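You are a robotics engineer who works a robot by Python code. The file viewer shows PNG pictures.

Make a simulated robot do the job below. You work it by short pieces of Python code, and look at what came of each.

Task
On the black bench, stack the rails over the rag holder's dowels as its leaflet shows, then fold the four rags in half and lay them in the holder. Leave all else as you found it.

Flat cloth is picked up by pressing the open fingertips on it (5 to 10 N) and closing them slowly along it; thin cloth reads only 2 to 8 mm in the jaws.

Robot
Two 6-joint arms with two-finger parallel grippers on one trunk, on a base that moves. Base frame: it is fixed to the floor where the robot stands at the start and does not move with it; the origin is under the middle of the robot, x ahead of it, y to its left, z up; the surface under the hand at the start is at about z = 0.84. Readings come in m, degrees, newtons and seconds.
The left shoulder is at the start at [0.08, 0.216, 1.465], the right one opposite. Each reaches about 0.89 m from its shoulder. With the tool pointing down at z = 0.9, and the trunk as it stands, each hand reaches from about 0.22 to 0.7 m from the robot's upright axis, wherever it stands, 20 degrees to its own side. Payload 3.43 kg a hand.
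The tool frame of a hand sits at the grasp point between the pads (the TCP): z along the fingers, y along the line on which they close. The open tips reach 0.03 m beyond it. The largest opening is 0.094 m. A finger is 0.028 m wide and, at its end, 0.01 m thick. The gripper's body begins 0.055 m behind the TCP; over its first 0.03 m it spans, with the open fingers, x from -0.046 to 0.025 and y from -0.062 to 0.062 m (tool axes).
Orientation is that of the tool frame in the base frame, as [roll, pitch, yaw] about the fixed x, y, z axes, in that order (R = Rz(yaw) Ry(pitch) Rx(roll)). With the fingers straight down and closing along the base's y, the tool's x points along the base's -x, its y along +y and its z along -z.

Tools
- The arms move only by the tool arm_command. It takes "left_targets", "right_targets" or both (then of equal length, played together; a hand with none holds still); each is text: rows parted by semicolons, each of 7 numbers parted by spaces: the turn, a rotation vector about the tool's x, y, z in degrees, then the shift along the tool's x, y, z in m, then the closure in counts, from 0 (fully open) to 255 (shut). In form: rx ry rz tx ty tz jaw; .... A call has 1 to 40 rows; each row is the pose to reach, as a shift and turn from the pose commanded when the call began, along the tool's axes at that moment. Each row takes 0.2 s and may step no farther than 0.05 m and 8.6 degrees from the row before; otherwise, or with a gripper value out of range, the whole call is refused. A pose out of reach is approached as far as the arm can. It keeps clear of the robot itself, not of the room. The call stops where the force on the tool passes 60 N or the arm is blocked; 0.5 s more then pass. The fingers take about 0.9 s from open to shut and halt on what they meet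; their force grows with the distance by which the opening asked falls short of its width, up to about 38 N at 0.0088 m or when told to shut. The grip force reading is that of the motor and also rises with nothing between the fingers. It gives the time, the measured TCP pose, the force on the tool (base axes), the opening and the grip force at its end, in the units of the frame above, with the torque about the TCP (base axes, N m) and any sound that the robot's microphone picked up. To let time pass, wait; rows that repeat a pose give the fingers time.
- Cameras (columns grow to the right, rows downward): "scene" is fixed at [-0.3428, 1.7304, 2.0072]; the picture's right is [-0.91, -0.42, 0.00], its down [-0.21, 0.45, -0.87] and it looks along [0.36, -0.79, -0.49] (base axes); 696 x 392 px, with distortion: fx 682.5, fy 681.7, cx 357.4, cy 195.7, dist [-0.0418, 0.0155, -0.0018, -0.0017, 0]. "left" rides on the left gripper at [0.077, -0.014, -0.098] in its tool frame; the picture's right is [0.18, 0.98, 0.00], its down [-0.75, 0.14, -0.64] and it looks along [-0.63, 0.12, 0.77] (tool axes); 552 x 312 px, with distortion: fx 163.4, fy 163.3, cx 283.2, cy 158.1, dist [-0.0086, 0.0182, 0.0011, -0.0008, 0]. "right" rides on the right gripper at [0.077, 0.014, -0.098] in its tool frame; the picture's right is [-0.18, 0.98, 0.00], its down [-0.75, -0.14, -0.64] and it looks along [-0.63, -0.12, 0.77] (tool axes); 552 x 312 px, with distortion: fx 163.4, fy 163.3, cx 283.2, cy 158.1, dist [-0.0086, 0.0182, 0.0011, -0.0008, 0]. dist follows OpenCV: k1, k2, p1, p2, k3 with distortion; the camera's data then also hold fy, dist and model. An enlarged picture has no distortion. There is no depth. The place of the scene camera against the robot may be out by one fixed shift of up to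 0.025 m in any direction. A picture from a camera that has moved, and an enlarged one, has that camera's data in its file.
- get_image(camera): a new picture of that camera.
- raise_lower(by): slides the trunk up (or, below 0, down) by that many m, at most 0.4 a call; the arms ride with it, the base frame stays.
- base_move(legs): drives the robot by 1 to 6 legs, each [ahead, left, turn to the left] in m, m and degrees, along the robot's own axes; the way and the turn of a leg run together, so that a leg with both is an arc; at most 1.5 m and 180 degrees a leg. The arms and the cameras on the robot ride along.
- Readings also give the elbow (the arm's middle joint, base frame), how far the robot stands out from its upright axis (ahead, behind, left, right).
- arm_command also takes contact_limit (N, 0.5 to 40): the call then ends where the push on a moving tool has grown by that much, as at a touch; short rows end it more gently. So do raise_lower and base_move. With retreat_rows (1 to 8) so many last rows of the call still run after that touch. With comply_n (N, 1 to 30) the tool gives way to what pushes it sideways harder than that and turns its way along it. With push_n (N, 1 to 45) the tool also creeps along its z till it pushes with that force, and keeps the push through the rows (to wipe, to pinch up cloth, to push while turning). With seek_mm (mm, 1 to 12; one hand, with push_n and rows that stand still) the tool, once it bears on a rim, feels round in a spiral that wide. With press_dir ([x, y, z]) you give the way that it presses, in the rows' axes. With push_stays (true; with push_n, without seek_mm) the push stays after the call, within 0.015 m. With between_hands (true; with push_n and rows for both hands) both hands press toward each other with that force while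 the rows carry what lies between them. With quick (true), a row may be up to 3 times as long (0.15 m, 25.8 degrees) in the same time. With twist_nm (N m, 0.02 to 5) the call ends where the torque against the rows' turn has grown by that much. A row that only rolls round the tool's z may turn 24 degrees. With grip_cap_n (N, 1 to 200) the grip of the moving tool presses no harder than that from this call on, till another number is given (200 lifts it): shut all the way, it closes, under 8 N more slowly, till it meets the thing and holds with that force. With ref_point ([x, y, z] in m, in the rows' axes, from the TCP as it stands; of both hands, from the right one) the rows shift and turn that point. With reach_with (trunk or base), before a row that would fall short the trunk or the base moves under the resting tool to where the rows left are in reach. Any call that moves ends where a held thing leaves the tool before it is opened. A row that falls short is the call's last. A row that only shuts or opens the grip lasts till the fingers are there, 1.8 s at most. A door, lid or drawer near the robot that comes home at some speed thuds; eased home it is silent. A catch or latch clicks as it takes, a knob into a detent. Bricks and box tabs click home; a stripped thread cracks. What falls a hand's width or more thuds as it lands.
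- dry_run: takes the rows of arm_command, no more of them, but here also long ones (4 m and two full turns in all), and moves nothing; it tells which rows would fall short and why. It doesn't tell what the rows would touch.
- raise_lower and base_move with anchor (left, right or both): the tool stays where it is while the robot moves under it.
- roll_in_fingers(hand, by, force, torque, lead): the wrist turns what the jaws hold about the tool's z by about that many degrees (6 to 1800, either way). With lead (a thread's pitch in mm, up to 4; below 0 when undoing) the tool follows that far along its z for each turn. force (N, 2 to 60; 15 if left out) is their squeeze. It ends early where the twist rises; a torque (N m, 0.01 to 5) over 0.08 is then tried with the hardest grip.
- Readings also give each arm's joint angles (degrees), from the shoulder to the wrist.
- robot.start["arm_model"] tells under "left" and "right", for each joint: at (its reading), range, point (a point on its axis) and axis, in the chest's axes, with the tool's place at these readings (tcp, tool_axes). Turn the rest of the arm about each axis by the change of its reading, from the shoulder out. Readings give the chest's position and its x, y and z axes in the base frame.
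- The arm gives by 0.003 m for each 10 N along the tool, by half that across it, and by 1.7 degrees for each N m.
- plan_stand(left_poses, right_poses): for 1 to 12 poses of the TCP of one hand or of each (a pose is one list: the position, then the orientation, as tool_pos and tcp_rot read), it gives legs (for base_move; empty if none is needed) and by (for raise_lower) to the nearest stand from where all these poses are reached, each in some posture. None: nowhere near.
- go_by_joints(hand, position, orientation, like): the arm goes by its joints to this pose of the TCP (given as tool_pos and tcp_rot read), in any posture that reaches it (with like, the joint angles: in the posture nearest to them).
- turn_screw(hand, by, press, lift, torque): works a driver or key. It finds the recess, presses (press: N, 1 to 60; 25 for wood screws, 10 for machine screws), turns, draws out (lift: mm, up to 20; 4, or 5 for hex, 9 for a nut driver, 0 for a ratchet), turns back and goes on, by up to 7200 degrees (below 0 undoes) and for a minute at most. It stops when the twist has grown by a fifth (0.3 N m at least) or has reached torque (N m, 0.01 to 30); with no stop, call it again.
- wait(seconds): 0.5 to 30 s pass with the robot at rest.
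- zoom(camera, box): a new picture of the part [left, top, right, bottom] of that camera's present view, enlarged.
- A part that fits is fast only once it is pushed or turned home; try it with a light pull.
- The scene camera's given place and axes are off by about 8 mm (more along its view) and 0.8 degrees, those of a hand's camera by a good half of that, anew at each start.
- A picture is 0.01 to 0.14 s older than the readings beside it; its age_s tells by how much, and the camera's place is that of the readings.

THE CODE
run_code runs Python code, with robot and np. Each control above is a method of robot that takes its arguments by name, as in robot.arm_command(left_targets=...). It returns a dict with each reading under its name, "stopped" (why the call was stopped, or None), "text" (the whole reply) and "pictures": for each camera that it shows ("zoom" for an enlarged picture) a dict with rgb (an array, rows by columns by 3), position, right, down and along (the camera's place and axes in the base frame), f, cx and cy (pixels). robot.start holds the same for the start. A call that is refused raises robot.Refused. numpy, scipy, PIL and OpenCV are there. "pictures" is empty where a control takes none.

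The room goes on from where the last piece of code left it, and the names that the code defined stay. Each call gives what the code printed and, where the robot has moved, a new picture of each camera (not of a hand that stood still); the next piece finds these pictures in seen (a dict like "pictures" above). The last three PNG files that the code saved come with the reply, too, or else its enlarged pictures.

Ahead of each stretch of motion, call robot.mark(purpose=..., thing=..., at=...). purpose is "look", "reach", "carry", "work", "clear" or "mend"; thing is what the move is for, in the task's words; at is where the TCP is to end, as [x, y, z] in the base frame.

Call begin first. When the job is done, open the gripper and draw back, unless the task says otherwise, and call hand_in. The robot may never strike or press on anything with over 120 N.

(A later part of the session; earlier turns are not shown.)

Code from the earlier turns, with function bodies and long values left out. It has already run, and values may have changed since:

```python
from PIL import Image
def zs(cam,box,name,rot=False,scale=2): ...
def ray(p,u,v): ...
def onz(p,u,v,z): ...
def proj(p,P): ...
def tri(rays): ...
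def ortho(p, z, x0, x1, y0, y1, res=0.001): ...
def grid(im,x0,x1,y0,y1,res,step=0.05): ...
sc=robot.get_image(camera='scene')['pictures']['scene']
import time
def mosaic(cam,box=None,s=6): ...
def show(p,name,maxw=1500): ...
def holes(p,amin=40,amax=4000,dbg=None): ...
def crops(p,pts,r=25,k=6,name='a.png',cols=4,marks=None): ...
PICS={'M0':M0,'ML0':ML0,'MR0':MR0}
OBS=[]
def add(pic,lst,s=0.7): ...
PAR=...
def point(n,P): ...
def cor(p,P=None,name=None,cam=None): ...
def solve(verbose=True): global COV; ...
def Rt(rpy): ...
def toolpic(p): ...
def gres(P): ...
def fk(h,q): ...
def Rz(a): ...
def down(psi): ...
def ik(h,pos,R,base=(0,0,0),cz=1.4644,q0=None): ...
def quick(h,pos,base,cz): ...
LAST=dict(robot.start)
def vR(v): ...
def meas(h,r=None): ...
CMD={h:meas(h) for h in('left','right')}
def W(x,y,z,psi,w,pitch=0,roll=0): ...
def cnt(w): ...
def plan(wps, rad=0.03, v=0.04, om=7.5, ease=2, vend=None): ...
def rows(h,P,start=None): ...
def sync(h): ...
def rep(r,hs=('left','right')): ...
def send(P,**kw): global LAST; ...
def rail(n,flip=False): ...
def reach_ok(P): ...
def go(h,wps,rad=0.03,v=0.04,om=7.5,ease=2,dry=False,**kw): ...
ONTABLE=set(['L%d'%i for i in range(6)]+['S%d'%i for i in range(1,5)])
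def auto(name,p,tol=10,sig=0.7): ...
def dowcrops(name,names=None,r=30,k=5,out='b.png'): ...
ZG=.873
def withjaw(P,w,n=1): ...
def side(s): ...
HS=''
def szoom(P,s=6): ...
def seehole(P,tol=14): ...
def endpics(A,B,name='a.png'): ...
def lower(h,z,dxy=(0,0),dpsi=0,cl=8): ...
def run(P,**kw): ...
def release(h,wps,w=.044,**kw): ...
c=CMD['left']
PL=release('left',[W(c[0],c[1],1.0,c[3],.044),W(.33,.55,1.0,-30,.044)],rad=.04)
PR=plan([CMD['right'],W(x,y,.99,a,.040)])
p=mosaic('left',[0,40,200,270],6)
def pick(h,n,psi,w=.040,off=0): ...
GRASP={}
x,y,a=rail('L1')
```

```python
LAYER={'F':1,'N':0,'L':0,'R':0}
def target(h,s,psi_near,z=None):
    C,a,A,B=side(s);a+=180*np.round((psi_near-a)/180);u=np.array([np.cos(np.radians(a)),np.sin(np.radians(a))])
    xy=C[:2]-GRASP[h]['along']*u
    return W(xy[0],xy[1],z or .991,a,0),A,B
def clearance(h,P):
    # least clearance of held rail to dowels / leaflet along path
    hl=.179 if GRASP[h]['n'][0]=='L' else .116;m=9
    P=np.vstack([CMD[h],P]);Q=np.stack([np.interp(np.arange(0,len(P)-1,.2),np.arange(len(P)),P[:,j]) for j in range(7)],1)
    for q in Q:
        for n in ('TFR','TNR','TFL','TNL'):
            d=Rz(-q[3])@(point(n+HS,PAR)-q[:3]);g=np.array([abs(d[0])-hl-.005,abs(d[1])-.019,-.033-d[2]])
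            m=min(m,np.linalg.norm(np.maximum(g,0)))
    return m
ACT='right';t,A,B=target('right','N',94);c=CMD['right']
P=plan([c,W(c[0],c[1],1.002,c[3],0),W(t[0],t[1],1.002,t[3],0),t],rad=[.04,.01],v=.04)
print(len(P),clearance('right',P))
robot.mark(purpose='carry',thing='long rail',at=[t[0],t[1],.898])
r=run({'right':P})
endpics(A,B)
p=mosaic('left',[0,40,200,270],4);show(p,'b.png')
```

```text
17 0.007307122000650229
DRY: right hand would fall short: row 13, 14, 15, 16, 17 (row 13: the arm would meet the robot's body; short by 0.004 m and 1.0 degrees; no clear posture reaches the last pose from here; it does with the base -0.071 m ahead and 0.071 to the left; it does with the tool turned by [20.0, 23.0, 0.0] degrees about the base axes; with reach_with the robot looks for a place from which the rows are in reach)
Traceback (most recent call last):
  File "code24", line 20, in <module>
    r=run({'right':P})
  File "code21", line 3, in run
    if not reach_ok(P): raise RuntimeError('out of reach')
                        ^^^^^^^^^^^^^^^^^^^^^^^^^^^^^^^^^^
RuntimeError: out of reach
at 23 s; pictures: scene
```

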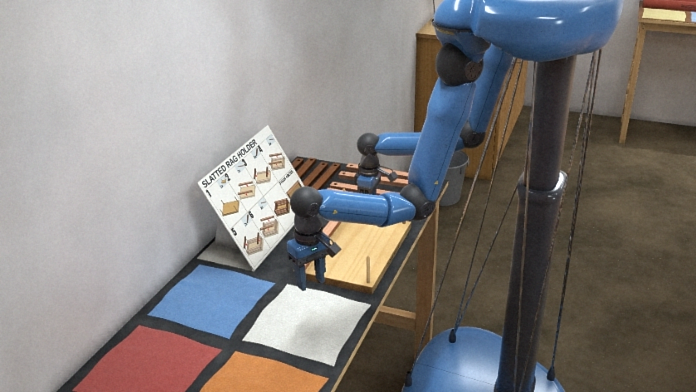

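```python
def equiv(w,base,dz=0):
    b0=LAST['robot x, y, heading'];w=np.array(w,float).copy()
    loc=Rz(-base[2])@(w[:3]-[base[0],base[1],dz]);ch=np.array(LAST['chest position'])
    w[:3]=Rz(b0[2])@loc+[ch[0],ch[1],0];w[3]+=b0[2]-base[2];return w
def test(h,ws,base,dz=0):
    return robot.dry_run(**{h+'_targets':rows(h,[equiv(w,base,dz) for w in ws])})['text']
TT={'N':[W(.27,.196,1.0,94,0),W(.27,.196,.897,94,0)],'F':[W(.47,.209,1.0,94,0),W(.47,.209,.925,94,0)],'L':[W(.359,.365,1.0,4,0),W(.359,.365,.91,4,0)],'R':[W(.38,.04,1.0,4,0),W(.38,.04,.91,4,0)],
 'L2':[W(.433,-.092,1.0,4,0),W(.433,-.092,.873,4,0)],'L5':[W(.447,-.293,.98,4,0),W(.447,-.293,.873,4,0)],'S1':[W(.658,-.16,.98,93,0),W(.658,-.16,.873,93,0)],'S2':[W(.703,-.15,.98,93,0),W(.703,-.15,.873,93,0)],'S3':[W(.761,-.166,.873,93,0)],'S4':[W(.804,-.145,.873,93,0)]}
for base,dz in (((0.02,0,40),.015),((0.02,0,35),.01),((0.02,0,45),.015),((0.0,0,45),.015)):
    print(base,dz)
    for k,ws in TT.items():
        t=test('right',ws,base,dz);q=ik('right',ws[0][:3],vR(ws[0]),base,1.4644+dz)[0]
        print('  ',k,q.round(0),t[:230])
```

```text
(0.02, 0, 40) 0.015
   N [ -41.   -5.    0.  118.    0. -113.  -13.] every row is in reach
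   F [ -12.   10.    0.  101.    0. -110.  -42.] every row is in reach
   L [ -34.   24.    0.   80.    0. -104.   70.] every row is in reach
   R [  -4.  -20.    0.  131.    0. -111.   40.] every row is in reach
   L2 [  34.  -21.    0.  132.   -0. -111.    2.] right hand would fall short: row 1, 2 (row 1: the arm would meet the robot's body; short by 0.04 m and 4.0 degrees; no clear posture reaches the last pose from here; it does with the base 0.0 m ahead and 0.1 to the left; it does w
   L5 [  78.   -9.    0.  119.   -0. -109.  -42.] right hand would fall short: row 1, 2 (row 1: the arm would meet the robot's body; short by 0.25 m and 18.0 degrees; another posture of the arm reaches the last pose; with reach_with the robot looks for a place from which the rows
   S1 [  46.   14.    0.   91.   -0. -105.  -99.] every row is in reach
   S2 [  44.   21.    0.   81.   -0. -102.  -97.] every row is in reach
   S3 [ 45.  39.   0.  30.  -0. -70. -99.] every row is in reach
   S4 [ 43.  49.   0.  12.  -0. -58. -96.] right hand would fall short: row 1 (row 1: the arm is stretched; short by 0.039 m and 3.0 degrees; the last pose is in reach with the trunk moved by -0.05 m; with reach_with the robot looks for a place from which the rows are in r
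(0.02, 0, 35) 0.01
   N [ -44.   -2.    0.  115.    0. -114.  -15.] every row is in reach
   F [ -17.   13.    0.   97.    0. -110.  -42.] every row is in reach
   L [ -38.   28.    0.   75.    0. -103.   69.] every row is in reach
   R [ -10.  -16.    0.  129.    0. -113.   41.] every row is in reach
   L2 [  25.  -19.    0.  131.   -0. -112.    6.] every row is in reach
   L5 [  69.   -9.    0.  119.   -0. -110.  -38.] right hand would fall short: row 1, 2 (row 1: the arm would meet the robot's body; short by 0.208 m and 14.0 degrees; another posture of the arm reaches the last pose; with reach_with the robot looks for a place from which the row
   S1 [  39.   16.    0.   90.   -0. -105.  -97.] every row is in reach
   S2 [  37.   23.    0.   79.   -0. -102.  -95.] every row is in reach
   S3 [ 39.  43.   0.  24.  -0. -67. -97.] every row is in reach
   S4 [ 36.  50.   0.  12.  -0. -58. -94.] right hand would fall short: row 1 (row 1: the arm is stretched; short by 0.047 m and 5.0 degrees; the last pose is in reach with the trunk moved by -0.2 m; with reach_with the robot looks for a place from which the rows are in re
(0.02, 0, 45) 0.015
   N [ -37.   -8.    0.  121.    0. -113.  -12.] every row is in reach
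   F [  -7.    7.    0.  105.    0. -111.  -42.] every row is in reach
   L [ -29.   21.    0.   85.    0. -106.   70.] every row is in reach
   R [   3.  -23.    0.  133.   -0. -110.   38.] every row is in reach
   L2 [  44.  -23.    0.  133.   -0. -110.   -3.] right hand would fall short: row 1, 2 (row 1: the arm would meet the robot's body; short by 0.082 m and 10.0 degrees; no clear posture reaches the last pose from here; it does with the base 0.0 m ahead and 0.1 to the left; it does
   L5 [  87.   -9.    0.  118.   -0. -109.  -46.] right hand would fall short: row 1, 2 (row 1: the arm would meet the robot's body; short by 0.288 m and 22.0 degrees; another posture of the arm reaches the last pose; with reach_with the robot looks for a place from which the row
   S1 [  53.   13.    0.   93.   -0. -106. -101.] every row is in reach
   S2 [  51.   20.    0.   83.   -0. -103.  -99.] every row is in reach
   S3 [  52.   37.    0.   36.   -0.  -72. -100.] every row is in reach
   S4 [ 50.  49.   0.  12.  -0. -59. -98.] right hand would fall short: row 1 (row 1: the arm is stretched; short by 0.029 m and 2.0 degrees; the last pose is in reach with the trunk moved by -0.15 m; with reach_with the robot looks for a place from which the rows are in r
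(0.0, 0, 45) 0.015
   N [ -33.   -7.    0.  120.    0. -113.  -16.] every row is in reach
   F [  -4.    9.    0.  102.    0. -111.  -45.] every row is in reach
   L [ -27.   22.    0.   84.    0. -105.   68.] every row is in reach
   R [   7.  -20.    0.  131.   -0. -111.   34.] every row is in reach
   L2 [  44.  -19.    0.  130.   -0. -111.   -3.] right hand would fall short: row 1, 2 (row 1: the arm would meet the robot's body; short by 0.078 m and 9.0 degrees; no clear posture reaches the last pose from here; it does with the base 0.0 m ahead and 0.1 to the left; it does 
   L5 [  85.   -6.    0.  116.   -0. -109.  -44.] right hand would fall short: row 1, 2 (row 1: the arm would meet the robot's body; short by 0.29 m and 22.0 degrees; another posture of the arm reaches the last pose; with reach_with the robot looks for a place from which the rows
   S1 [  53.   16.    0.   88.   -0. -104. -101.] every row is in reach
   S2 [  51.   23.    0.   77.   -0. -101.  -99.] every row is in reach
   S3 [  52.   48.    0.   12.   -0.  -60. -100.] every row is in reach
   S4 [ 50.  49.   0.  12.  -0. -57. -98.] right hand would fall short: row 1 (row 1: the arm is stretched; short by 0.054 m and 3.0 degrees; the last pose is in reach with the trunk moved by -0.2 m; with reach_with the robot looks for a place from which the rows are in re
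at 23 s; pictures: scene
```

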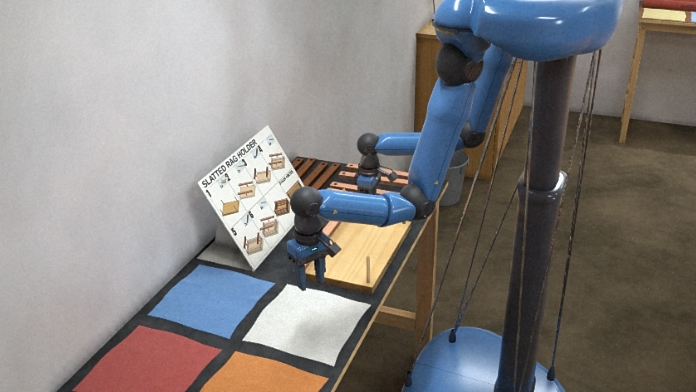

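```python
t0=time.time()
TT['L3']=[W(.437,-.141,.99,4,0),W(.437,-.141,.873,4,0)];TT['L4']=[W(.446,-.234,.98,4,0),W(.446,-.234,.873,4,0)]
for base,dz in (((0.02,0,15),.0),((0.02,0,20),.0),((0.02,0,25),.01),((0.03,0.05,20),.01),((0.03,0.05,25),.01),((0.03,0.1,20),.01),((0.03,0.1,25),.01),((0.03,0.1,30),.015),((0.0,0.05,30),.01)):
    bad=[]
    for k in ('N','F','L','R','L3','L4','L5','S1','S2'):
        t=test('right',TT[k],base,dz)
        if 'short' in t: bad.append((k,t.split('(')[1].split(';')[0][7:30],t.split('short by')[1][:8]))
    sh=np.array(base[:2])+(Rz(base[2])@[.08,-.2157,0])[:2]
    print(base,dz,bad,'S4 dist',round(np.hypot(*(sh-[.804,-.145])),3))
print(time.time()-t0)
```

```text
(0.02, 0, 15) 0.0 [('N', 'the arm would meet the ', ' 0.01 m '), ('L', 'the arm would meet the ', ' 0.006 m')] S4 dist 0.652
(0.02, 0, 20) 0.0 [] S4 dist 0.636
(0.02, 0, 25) 0.01 [] S4 dist 0.621
(0.03, 0.05, 20) 0.01 [] S4 dist 0.625
(0.03, 0.05, 25) 0.01 [('L3', 'the arm would meet the ', ' 0.082 m'), ('L5', 'the arm would meet the ', ' 0.128 m')] S4 dist 0.611
(0.03, 0.1, 20) 0.01 [] S4 dist 0.629
(0.03, 0.1, 25) 0.01 [('L3', 'the arm would meet the ', ' 0.04 m '), ('L4', 'the arm would meet the ', ' 0.124 m'), ('L5', 'the arm would meet the ', ' 0.19 m ')] S4 dist 0.616
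(0.03, 0.1, 30) 0.015 [('L3', 'the arm would meet the ', ' 0.113 m'), ('L4', 'the arm would meet the ', ' 0.205 m'), ('L5', 'the arm would meet the ', ' 0.265 m')] S4 dist 0.605
(0.0, 0.05, 30) 0.01 [('L5', 'the arm would meet the ', ' 0.18 m ')] S4 dist 0.629
5.447958469390869
at 23 s; pictures: scene
```

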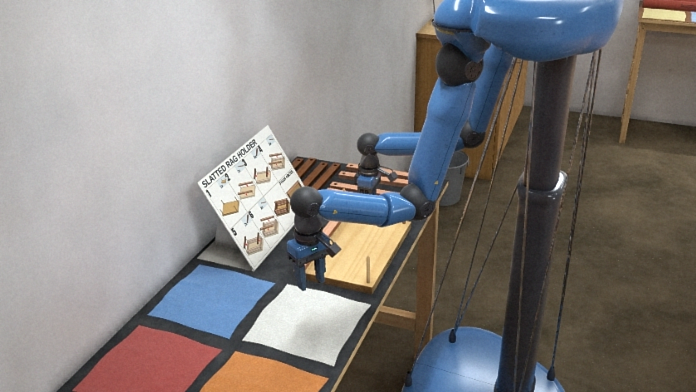

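```python
for base,dz in (((0.025,0.01,22),.0),((0.025,0.01,20),.0),((0.025,0.01,24),.0),((0.035,0.01,22),.0),((0.015,0.01,22),.0),((0.025,0.02,22),.0),((0.025,0.0,22),.0),((0.025,0.01,22),.01)):
    bad=[]
    for k in ('N','F','L','R','L2','L3','L4','L5','S1','S2'):
        t=test('right',TT[k],base,dz)
        if 'short' in t: bad.append((k,t.split('(')[1].split(';')[0][7:30],t.split('short by')[1][:8]))
    sh=np.array(base[:2])+(Rz(base[2])@[.08,-.2157,0])[:2]
    print(base,dz,bad,'S4 dist',round(np.hypot(*(sh-[.804,-.145])),3))
for k in TT: print(k,ik('right',TT[k][0][:3],vR(TT[k][0]),(0.025,0.01,22))[0].round(1))
c=cor(dict(sc,cam='scene'))
for uv in((447,181),(332,391)): print(onz(c,*uv,.84))
```

```text
(0.025, 0.01, 22) 0.0 [] S4 dist 0.624
(0.025, 0.01, 20) 0.0 [] S4 dist 0.63
(0.025, 0.01, 24) 0.0 [] S4 dist 0.618
(0.035, 0.01, 22) 0.0 [] S4 dist 0.614
(0.015, 0.01, 22) 0.0 [] S4 dist 0.634
(0.025, 0.02, 22) 0.0 [] S4 dist 0.624
(0.025, 0.0, 22) 0.0 [] S4 dist 0.625
(0.025, 0.01, 22) 0.01 [] S4 dist 0.624
N [ -53.8    4.2    0.   110.5    0.  -114.7  -18.2]
F [ -29.8   19.7    0.    89.3    0.  -109.1  -42.2]
L [-49.1  34.5   0.   65.4   0.  -99.9  67.1]
R [ -23.    -9.2    0.   124.6    0.  -115.    41. ]
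L2 [   7.   -12.4    0.   127.6   -0.  -115.    11. ]
L5 [  48.4   -7.4    0.   119.3   -0.  -112.   -30.4]
S1 [  22.    20.6    0.    84.5   -0.  -105.1  -93. ]
S2 [  20.9   28.3    0.    72.3   -0.  -100.6  -91.9]
S3 [ 22.6  50.2   0.   12.5  -0.  -60.7 -93.6]
S4 [ 20.6  51.3   0.   12.5  -0.  -56.9 -91.6]
L3 [  17.8  -13.5    0.   126.7   -0.  -113.3    0.2]
L4 [  37.5  -10.9    0.   122.7   -0.  -111.7  -19.5]
[ 0.2564 -0.3295  0.84  ]
[0.1825 0.7396 0.84  ]
at 23 s; pictures: scene
```

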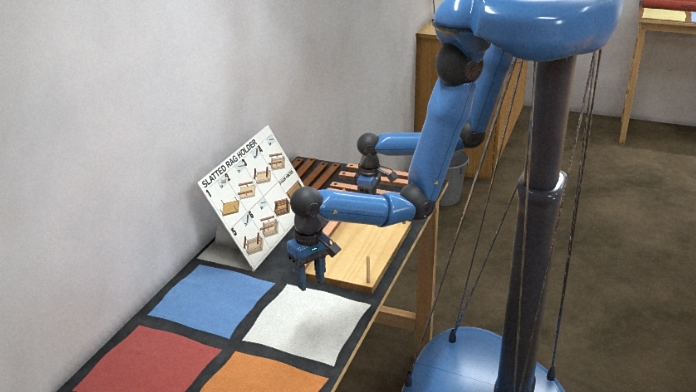

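```python
def trunk(by,**kw):
    global LAST
    z0=LAST['chest position'][2];r=robot.raise_lower(by=by,**kw);LAST=r
    for h in CMD:
        if kw.get('anchor') not in(h,'both'): CMD[h][2]+=by
    rep(r);return r
def drive(legs,**kw):
    global LAST
    b0=np.array(LAST['robot x, y, heading']);r=robot.base_move(legs=legs,**kw);LAST=r;b1=np.array(r['robot x, y, heading']);print(b0,'->',b1)
    for h in CMD:
        if kw.get('anchor') not in(h,'both'):
            CMD[h][:3]=Rz(b1[2]-b0[2])@(CMD[h][:3]-[b0[0],b0[1],0])+[b1[0],b1[1],0];CMD[h][3]+=b1[2]-b0[2]
    rep(r);return r
BASE=(0.025,0.01,22)
robot.mark(purpose='carry',thing='long rail',at=[t[0],t[1],.898])
r=trunk(.02)
t,A,B=target('right','N',94,1.004);e=equiv(t,BASE);c=CMD['right']
P=plan([c,W(c[0],c[1],1.004,c[3],0),e],rad=.04,v=.04);print(e,len(P),clearance('right',P))
r=run({'right':P})
r=drive([[0.025,0.005,22]]);print(r['text'])
```

```text
t 24.4 stopped None chest [0.0004 0.0002 1.4842] {}
left [  0.3303   0.5502   1.0188 -30.      -0.4     -0.       0.044 ] err mm [ 0.3  0.2 -1.2] deg [ 0.  -0.4 -0. ] F [0.5, -1.4, -1.2] T [0.2, 0.04, -0.14] grip 0.1 q [53.4, 11.7, 0.0, 100.8, 0.4, -112.4, -83.2]
right [ 0.4305 -0.0392  0.8927  4.      0.      0.      0.0269] err mm [ 0.  -0.4 -0.3] deg [0.09 0.   0.  ] F [1.3, 0.3, -1.1] T [0.0, 0.31, -0.02] grip 38.0 q [-26.7, 5.8, 0.0, 85.5, 0.0, -91.3, 22.7]
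[ 0.2975  0.0811  1.004  71.7072  0.      0.      0.    ] 14 0.018208811481918018
t 27.5 stopped None chest [0.0002 0.0002 1.4842] {}
right [ 0.2966  0.0808  1.0039 71.8     0.1    -0.1     0.0269] err mm [-0.9 -0.3 -0.1] deg [ 0.09  0.1  -0.1 ] F [1.0, -1.3, 1.4] T [0.36, 0.12, 0.14] grip 37.9 q [-53.9, 3.5, 0.0, 108.5, -0.2, -112.0, -17.9]
[-0.0002  0.0037  0.    ] -> [ 0.0203  0.01   22.1   ]
t 29.3 stopped None chest [0.0232 0.0079 1.4842] {}
left [ 0.1231  0.6421  1.0197 -8.     -0.4     0.1     0.044 ] err mm [ 2.4  1.7 -0.3] deg [-0.1 -0.4  0.1] F [0.0, 0.5, -2.7] T [0.0, 0.08, 0.0] grip 0.0 q [53.4, 11.7, 0.0, 100.8, 0.4, -112.4, -83.2]
right [ 0.268   0.194   1.004  93.7     0.1    -0.1     0.0269] err mm [1.  0.3 0. ] deg [-0.11  0.1  -0.1 ] F [1.4, 0.0, 1.1] T [0.13, 0.3, 0.21] grip 38.0 q [-53.9, 3.4, 0.0, 108.5, -0.2, -112.0, -17.9]
time: 29.3
left_tool_pos: [0.1231, 0.6421, 1.0197]
left_tcp_rot: [179.9, 0.4, 172.0]
left_wrist_force: [0.0, 0.5, -2.7]
left_torque: [0.0, 0.08, 0.0]
left_grip_width: 0.044
left_finger_force: 0.0
left_joint angles: [53.4, 11.7, 0.0, 100.8, 0.4, -112.4, -83.2]
left_elbow: [0.044, 0.345, 1.137]
right_tool_pos: [0.268, 0.194, 1.004]
right_tcp_rot: [-179.9, -0.1, -86.3]
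right_wrist_force: [1.4, 0.0, 1.1]
right_torque: [0.13, 0.3, 0.21]
right_grip_width: 0.0269
right_finger_force: 38.0
right_joint angles: [-53.9, 3.4, 0.0, 108.5, -0.2, -112.0, -17.9]
right_elbow: [0.192, -0.104, 1.125]
trunk travel left (down, up): [-0.816, 0.024]
robot x, y, heading: [0.0203, 0.01, 22.1]
stands out: [0.38, 0.38, 0.6, 0.36]
chest position: [0.0232, 0.0079, 1.4842]
chest axes: [[0.9272, 0.3746, 0.0], [-0.3746, 0.9272, 0.0009], [0.0003, -0.0008, 1.0]]
at 29 s; pictures: scene, right, left
```

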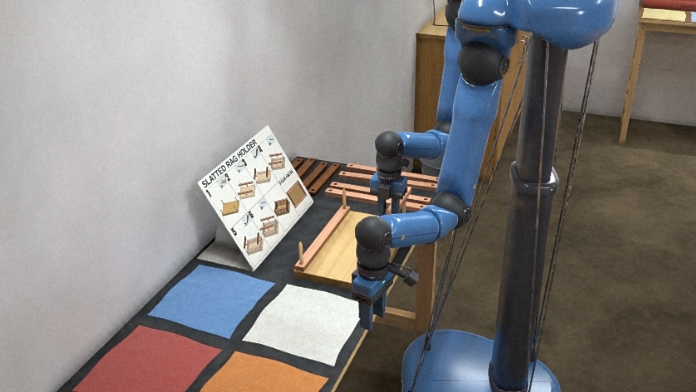

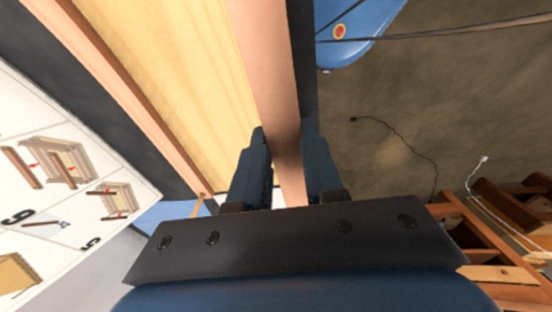

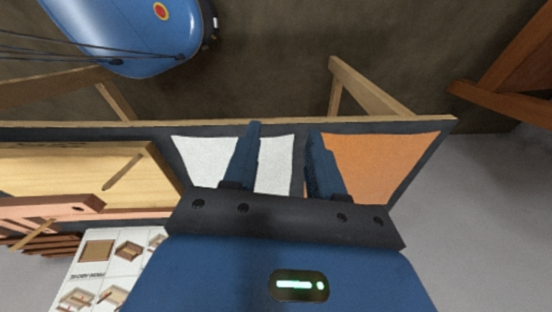

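```python
for h in CMD: 
    m=meas(h);CMD[h][:2]=m[:2];CMD[h][3]=m[3]
pL=mosaic('left',[0,120,190,280],6);PICS['ML4']=pL;show(pL,'a.png');dowcrops('ML4',['TNL','BNL','TFR','BNR','TNR'],r=40,k=4,out='b.png')
pR=mosaic('right',[150,160,242,225],6);PICS['MR2']=pR
print(proj(cor(pR),point('TFL',PAR)))
endpics(A,B,'c.png')
```

```text
[('TNL', [542.1, 416.4]), ('BNL', [754.7, 208.8]), ('TFR', [116.3, 738.2])]
[[217.2677 405.8289]]
hole-dowel mm None
hole-dowel mm None
at 29 s; pictures: a.png, b.png, c.png
```

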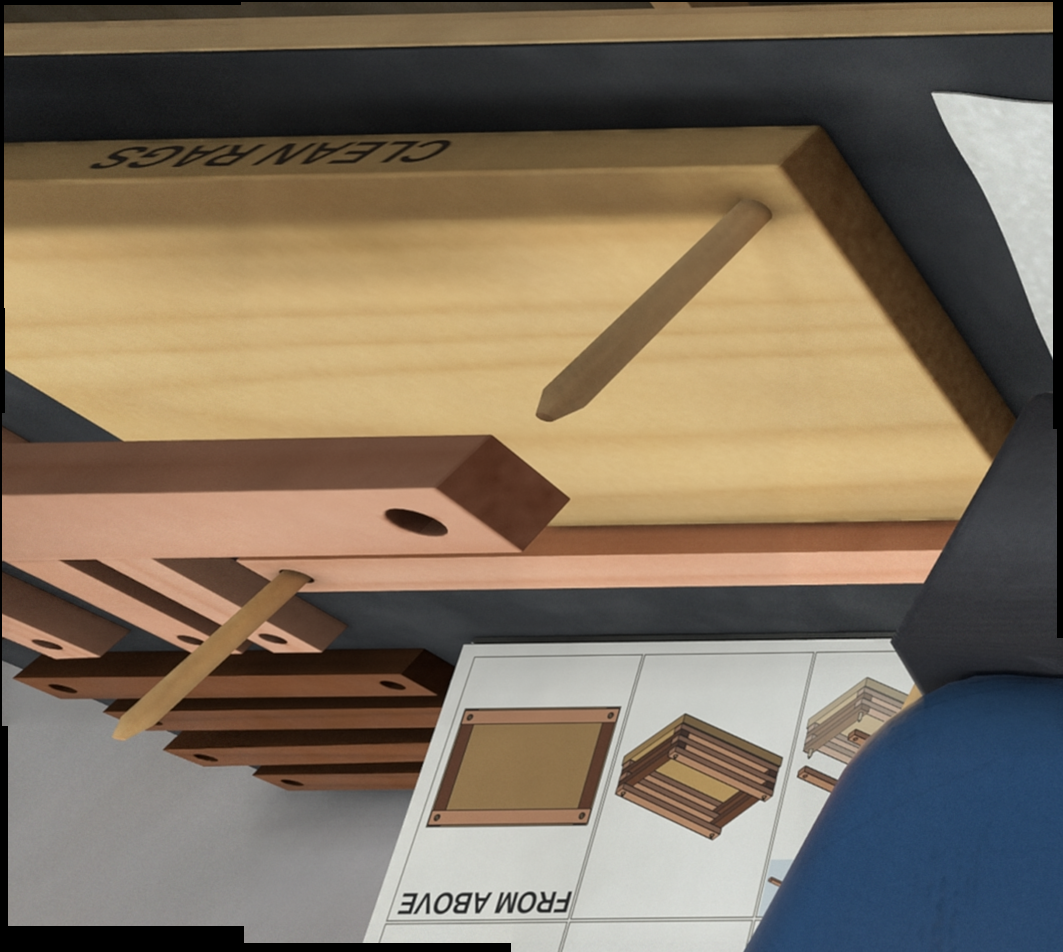

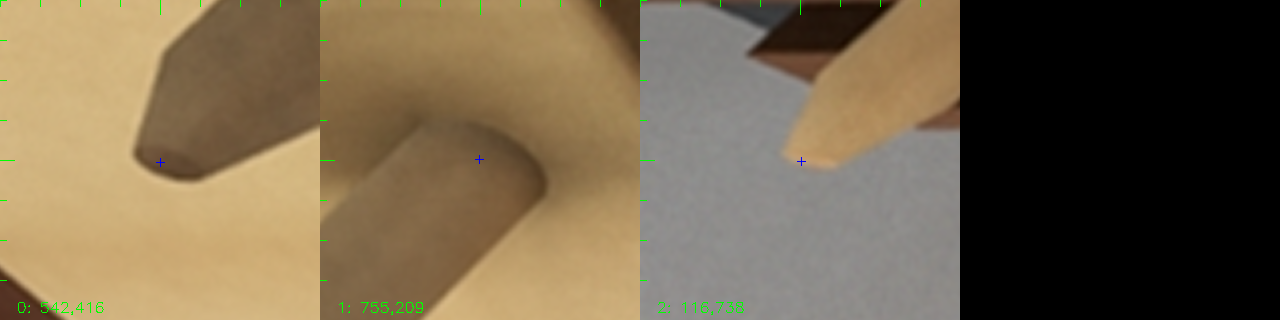

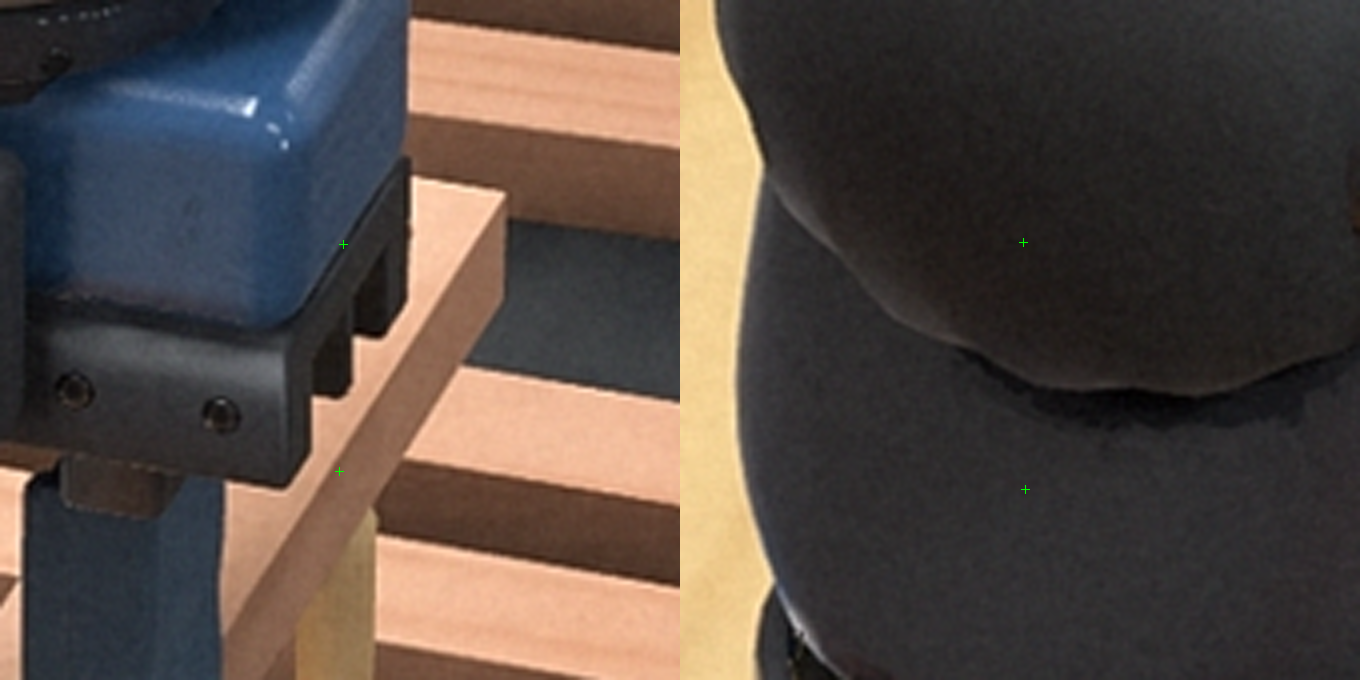

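```python
auto('ML4',pL);add('ML4',[('TNL',544.3,417.2),('TFR',118.4,738.3)],0.9);add('ML4',[('BNL',755.8,209)],1.3)
solve(False);print(PAR['H'],PAR['n_ML4'],PAR['dim'])
def held(h,a,b=0,c=0):
    m=meas(h);return m[:3]+vR(m)@np.array([-(a+GRASP[h]['along']),b,GRASP[h]['dz']-.0152+c])
c=cor(pL,name='ML4');hs=[h for h in holes(pL,100,6000) if np.hypot(h[0]-416,h[1]-522)<10];print(hs)
P=held('right',.1629);print(P,onz(c,hs[0][0],hs[0][1],P[2]),proj(c,P))
P=np.r_[A[:2],meas('right')[2]-.018];p,uv,Q=seehole(P);u0,v0=int(uv[0])-85,int(uv[1])-60
P=held('right',-.1787,.014);print(P,onz(cor(p),u0+505.5/4-.5,v0+191/4-.5,P[2]))
t,A,B=target('right','N',94);print(t,meas('right'))
```

```text
S1b [ 1.  -0.2] 1.24; 
[0.3698 0.2028 0.0644] [-0.0001 -0.0001  0.     -0.0001 -0.0001 -0.0001] [0.3257 0.1999 0.8554 0.8647 0.9528]
[(415.2342834472656, 521.7047729492188, 19.97564697265625, 64.32934951782227, np.float64(0.22755463735400228))]
[0.2575 0.3564 0.9858] [0.2587 0.3549 0.9858] [[417.8865 519.1927]]
[0.2656 0.0146 0.9864] [0.2664 0.0132 0.9864]
[ 0.2701  0.1965  0.991  93.6912  0.      0.      0.    ] [ 0.268   0.194   1.004  93.7     0.1    -0.1     0.0269]
at 29 s; pictures: 401_zoom.png
```

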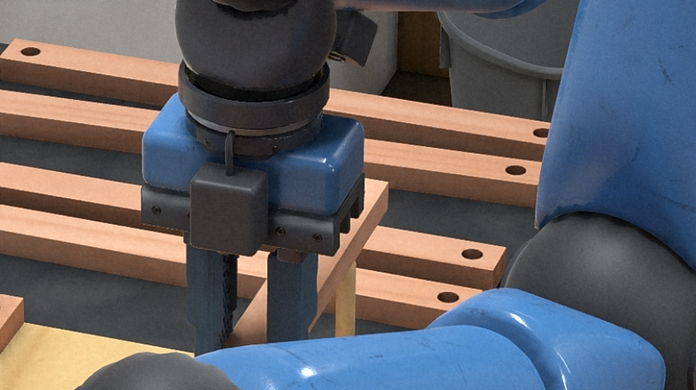

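```python
def insert(h,s,cl=8,corr=(0,0),fast=None):
    t,A,B=target(h,s,CMD[h][3]);m=meas(h);c=CMD[h].copy()
    d=t[:2]-m[:2]+corr;dp=(t[3]-m[3]+180)%360-180
    if abs(dp)<.15: dp=0
    z=.8647+.0152*LAYER_N[s]+GRASP[h]['dz']-.0005
    print('corr',(d*1000).round(1),round(dp,2),'z',z)
    n=int(np.ceil((c[2]-z)/.005));P=[]
    for i in range(1,n+1):
        q=c.copy();q[2]=c[2]+(z-c[2])*i/n;f=min(1,(c[2]-q[2])/max(c[2]-.991,.004));q[:2]+=d*f;q[3]+=dp*f;P.append(q)
    return run({h:np.array(P)},contact_limit=cl)
LAYER_N={'N':0}
r=insert('right','N')
def look(name='a.png'):
    a=mosaic('left',[0,120,190,280],3)['rgb'];b=mosaic('scene',[280,180,430,300],4.6)['rgb'];H=max(len(a),len(b))
    f=lambda x:np.pad(x,((0,H-len(x)),(0,0),(0,0)));Image.fromarray(np.hstack([f(a),f(b)])).save(name)
look()
```

```text
corr [2.1 2.5] 0 z 0.8973000000000001
t 34.0 stopped None chest [0.0228 0.0092 1.4843] {}
right [ 0.2705  0.1976  0.898  93.7     0.     -0.1     0.0269] err mm [0.4 1.1 0.7] deg [ 0.   0.  -0.1] F [0.3, 1.0, 5.5] T [-0.17, 0.13, 0.16] grip 37.6 q [-53.5, 2.2, 0.0, 90.7, -0.1, -93.0, -18.2]
at 34 s; pictures: scene, right, a.png
```

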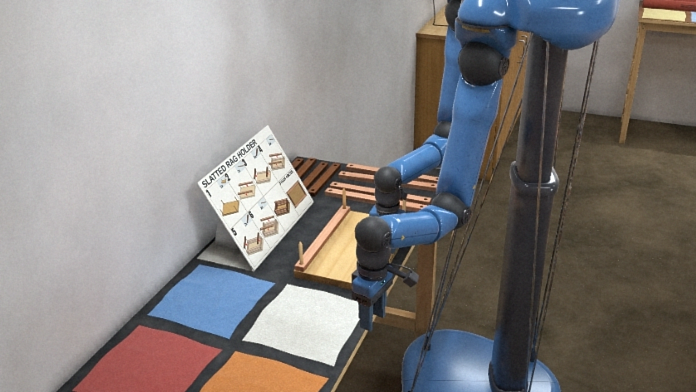

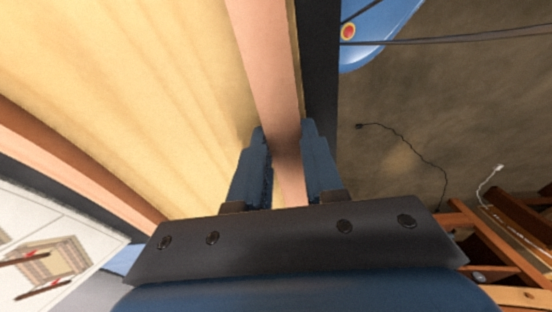

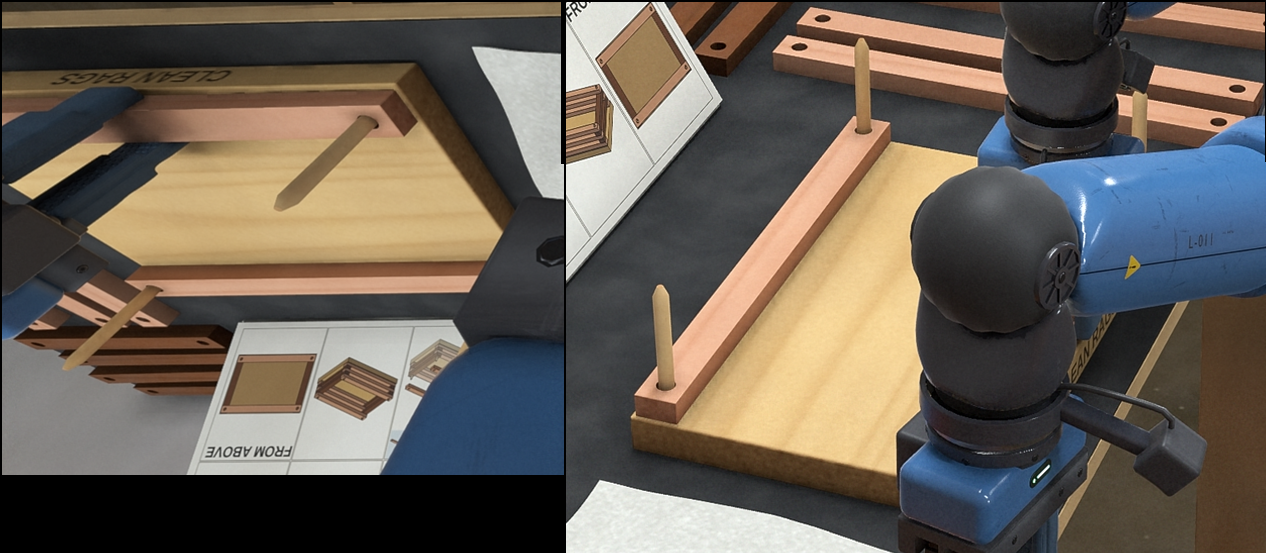

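```python
def nextrail(n,w,name,hz=.98,via=None):
    h='right';c=CMD[h];x,y,a=rail(n)
    up=W(c[0],c[1],1.0,c[3],.044);mid=W(x,y,1.0,a,w);hv=W(x,y,hz,a,w)
    robot.mark(purpose='clear',thing='rail',at=list(up[:3]))
    P=release(h,[up]+(via or [])+[mid,hv],rad=[.04]+[.05]*len(via or [])+[.03])
    robot.mark(purpose='reach',thing=('long' if n[0]=='L' else 'short')+' rail',at=[x,y,ZG])
    r=run({h:P})
    p=mosaic(h,[0,0,552,225],4);auto(name,p,tol=8);show(p,'a.png');solve(False);print(n,PAR[n],PAR['n_'+name])
nextrail('S1',.036,'MR3')
```

```text
t 38.9 stopped None chest [0.023  0.0093 1.4842] {}
right [ 0.6581 -0.1595  0.981  93.5    -0.      0.1     0.035 ] err mm [-0.1  1.   1. ] deg [ 0.17 -0.    0.1 ] F [1.0, 0.0, 1.7] T [0.03, 0.2, 0.21] grip 0.0 q [21.9, 20.6, 0.0, 81.1, 0.0, -101.8, -93.4]
L3b [0.5 0.5] 1.01; L4b [0.5 0.7] 1.03; S1b [0.5 0.4] 1.02; S2a [1.4 1.7] 1.04; S4a [1.8 2.1] 1.04; S4b [ 6.9 -0. ] 1.0; 
S1 [ 0.658  -0.1604  1.6289] [ 0.0001 -0.0001  0.0002 -0.0001 -0.0001 -0.    ]
at 39 s; pictures: scene, right, a.png
```

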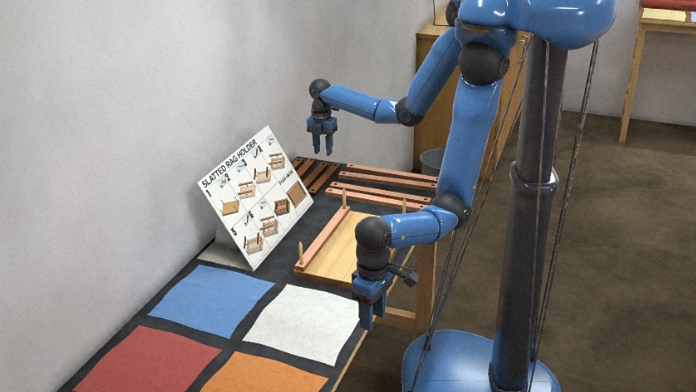

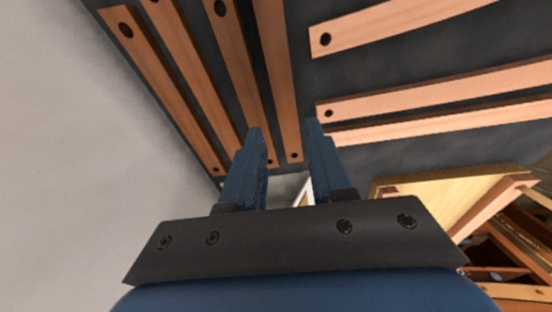

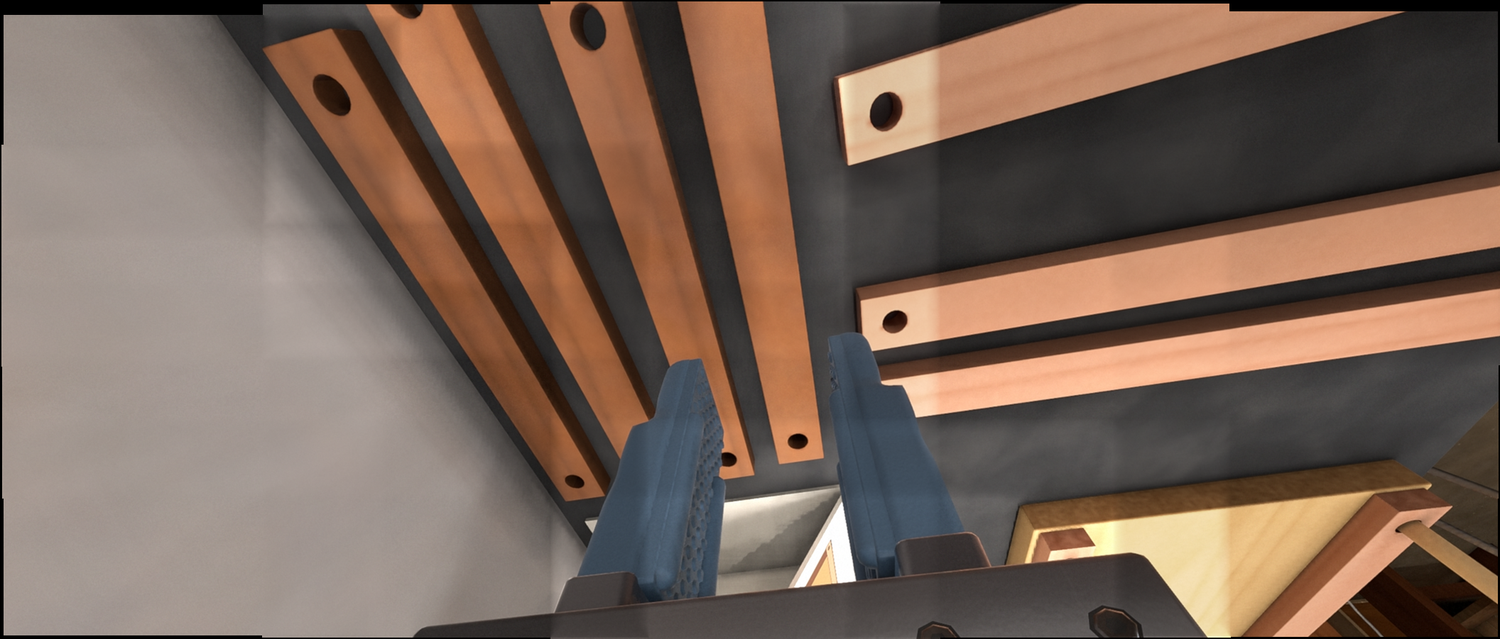

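```python
def pick(h,n,w,off=0,flip=0):
    x,y,a=rail(n);c=CMD[h];psi=a+flip
    t=W(x,y,ZG,psi,w);t[:2]+=off*np.array([-np.sin(np.radians(psi)),np.cos(np.radians(psi))])
    e=meas(h)-c;t[3]-=((e[3]+180)%360-180)*.7;t[:2]-=e[:2]*.8;t[2]-=e[2]*.5
    m=t.copy();m[2]=min(c[2]-.005,.91)
    r=run({h:withjaw(plan([c,m,t],v=.035,ease=3,rad=.01),0)})
    gotit(h,n)
def gotit(h,n):
    x,y,a=rail(n);G=meas(h);u=np.array([np.cos(np.radians(G[3])),np.sin(np.radians(G[3]))])
    GRASP[h]=dict(n=n,along=(np.array([x,y])-G[:2])@u,dz=G[2]-.840)
    print('grasp',GRASP[h]);ONTABLE.discard(n)
    for e in 'ab':
        P=point(n+e,PAR);p,uv,Q=seehole(P);print(e,P,None if Q is None else ((Q-P)*1000).round(1))
    assert .0255<G[6]<.0285
pick('right','S1',.036,off=.001)
```

```text
t 41.3 stopped None chest [0.0229 0.0093 1.4842] {}
right [ 0.6575 -0.1608  0.8743 93.      0.      0.2     0.0269] err mm [0.4 0.5 1.8] deg [-0.21  0.    0.2 ] F [1.5, 0.7, 2.4] T [-0.07, 0.18, 0.06] grip 38.1 q [22.0, 22.3, 0.0, 59.2, 0.0, -81.7, -93.0]
grasp {'n': 'S1', 'along': np.float64(0.00034619284762550163), 'dz': np.float64(0.0343)}
a [ 0.6638 -0.2602  0.8556] [-2.  0.  0.]
b [ 0.6522 -0.0607  0.8556] [-1.   0.1  0. ]
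at 41 s; pictures: scene, right, 436_zoom.png, 437_zoom.png
```

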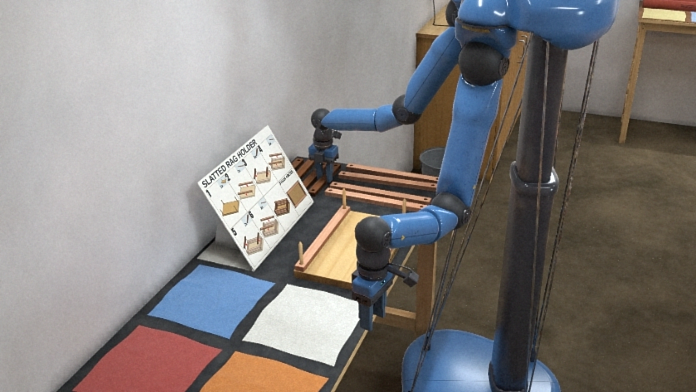

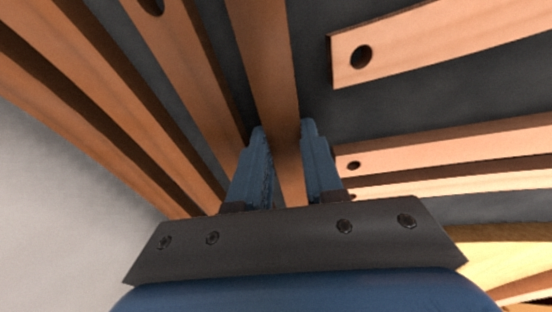

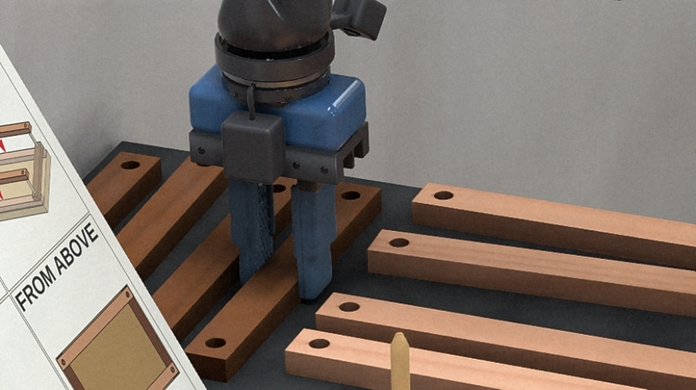

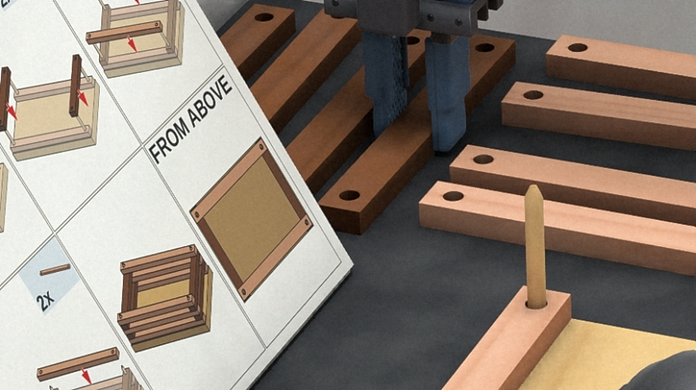

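```python
def carry(s,psi,via=None,zc=1.003):
    h='right';t,A,B=target(h,s,psi,.9585+GRASP[h]['dz']);c=CMD[h];e=meas(h)-c;t[:2]-=np.array([0,.0006])
    zc=zc+GRASP[h]['dz']-.033
    P=plan([c,W(c[0],c[1],zc,c[3],0)]+(via or [])+[W(t[0],t[1],zc,t[3],0),t],rad=[.04]+[.05]*len(via or [])+[.01],v=.04)
    cl=clearance(h,P);print(len(P),cl);assert cl>.004
    robot.mark(purpose='carry',thing=('long' if GRASP[h]['n'][0]=='L' else 'short')+' rail',at=[t[0],t[1],.898+.0152*LAYER_N[s]])
    r=run({h:P});check(s)
def check(s):
    h='right';C,a,A,B=side(s);hl=np.linalg.norm(B-A)/2;ims=[]
    pl=mosaic('left',[0,120,190,280],5);cl_=cor(pl);hl_=np.array(holes(pl,60,6000)+[(-99,-99,0,0,0)])
    for sg,T_ in((-1,A),(1,B)):
        P=held(h,sg*hl);print('reckoned hole-dowel',((P-T_)[:2]*1000).round(1),end=' ')
        p,uv,Q=seehole(P);print('scene',None if Q is None else ((Q-T_)[:2]*1000).round(1),end=' ')
        rs=[] if Q is None else [(cor(p)['position'],(Q-cor(p)['position'])/np.linalg.norm(Q-cor(p)['position']))]
        u=proj(cl_,P)[0];d=np.linalg.norm(hl_[:,:2]-u,axis=1);i=d.argmin()
        if d[i]<15:
            print('left',((onz(cl_,*hl_[i,:2],P[2])-T_)[:2]*1000).round(1),end=' ');rs.append(ray(cl_,*hl_[i,:2]))
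        if len(rs)==2: X=tri(rs)[0];print('both',((X-np.r_[T_[:2],P[2]])*1000).round(1),end='')
        print()
    look()
LAYER_N.update(L=1,R=1)
carry('L',4)
```

```text
21 0.009002784779548995
t 46.0 stopped None chest [0.0233 0.0091 1.4842] {}
right [ 0.3583  0.3654  0.9929  3.6    -0.1    -0.1     0.0269] err mm [-0.6  0.8  0.1] deg [-0.09 -0.1  -0.1 ] F [0.1, -0.3, 0.5] T [-0.06, 0.0, 0.08] grip 38.1 q [-49.1, 34.7, 0.0, 60.3, -0.1, -95.0, 67.5]
reckoned hole-dowel [-0.6  0.3] scene None left [-0.5 -0.6] 
reckoned hole-dowel [-0.6 -0. ] scene [-0.  -1.2]
at 46 s; pictures: scene, right, a.png
```

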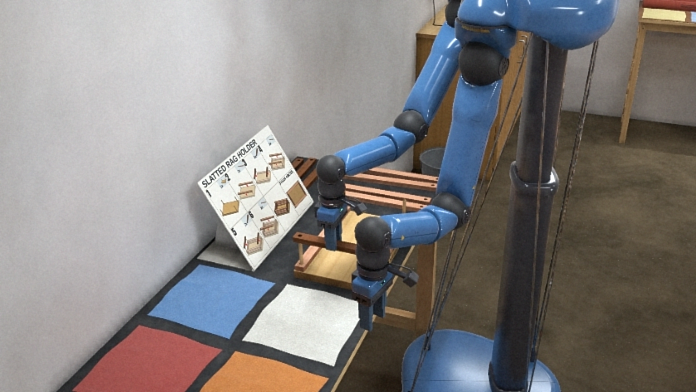

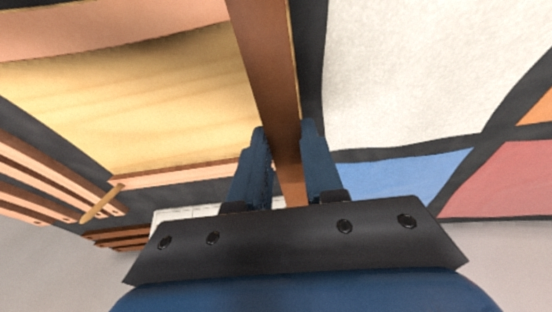

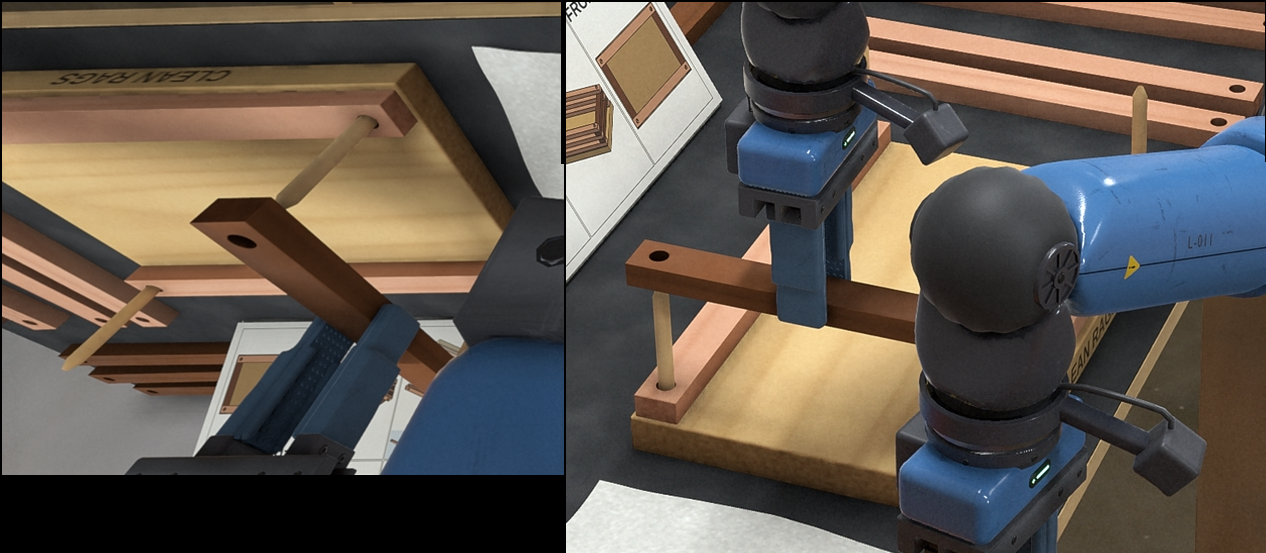

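```python
r=insert('right','L',corr=(0,.0003));look()
```

```text
corr [0.6 0.1] 0 z 0.9137000000000001
t 49.6 stopped None chest [0.0222 0.0082 1.4843] {}
right [0.3596 0.3657 0.9154 3.6    0.1    0.     0.0269] err mm [0.1 0.9 1.7] deg [-0.09  0.1   0.  ] F [-0.6, -0.7, 5.7] T [0.03, 0.18, 0.24] grip 37.8 q [-48.9, 38.8, 0.0, 38.8, 0.1, -77.5, 67.2]
at 50 s; pictures: scene, right, a.png
```

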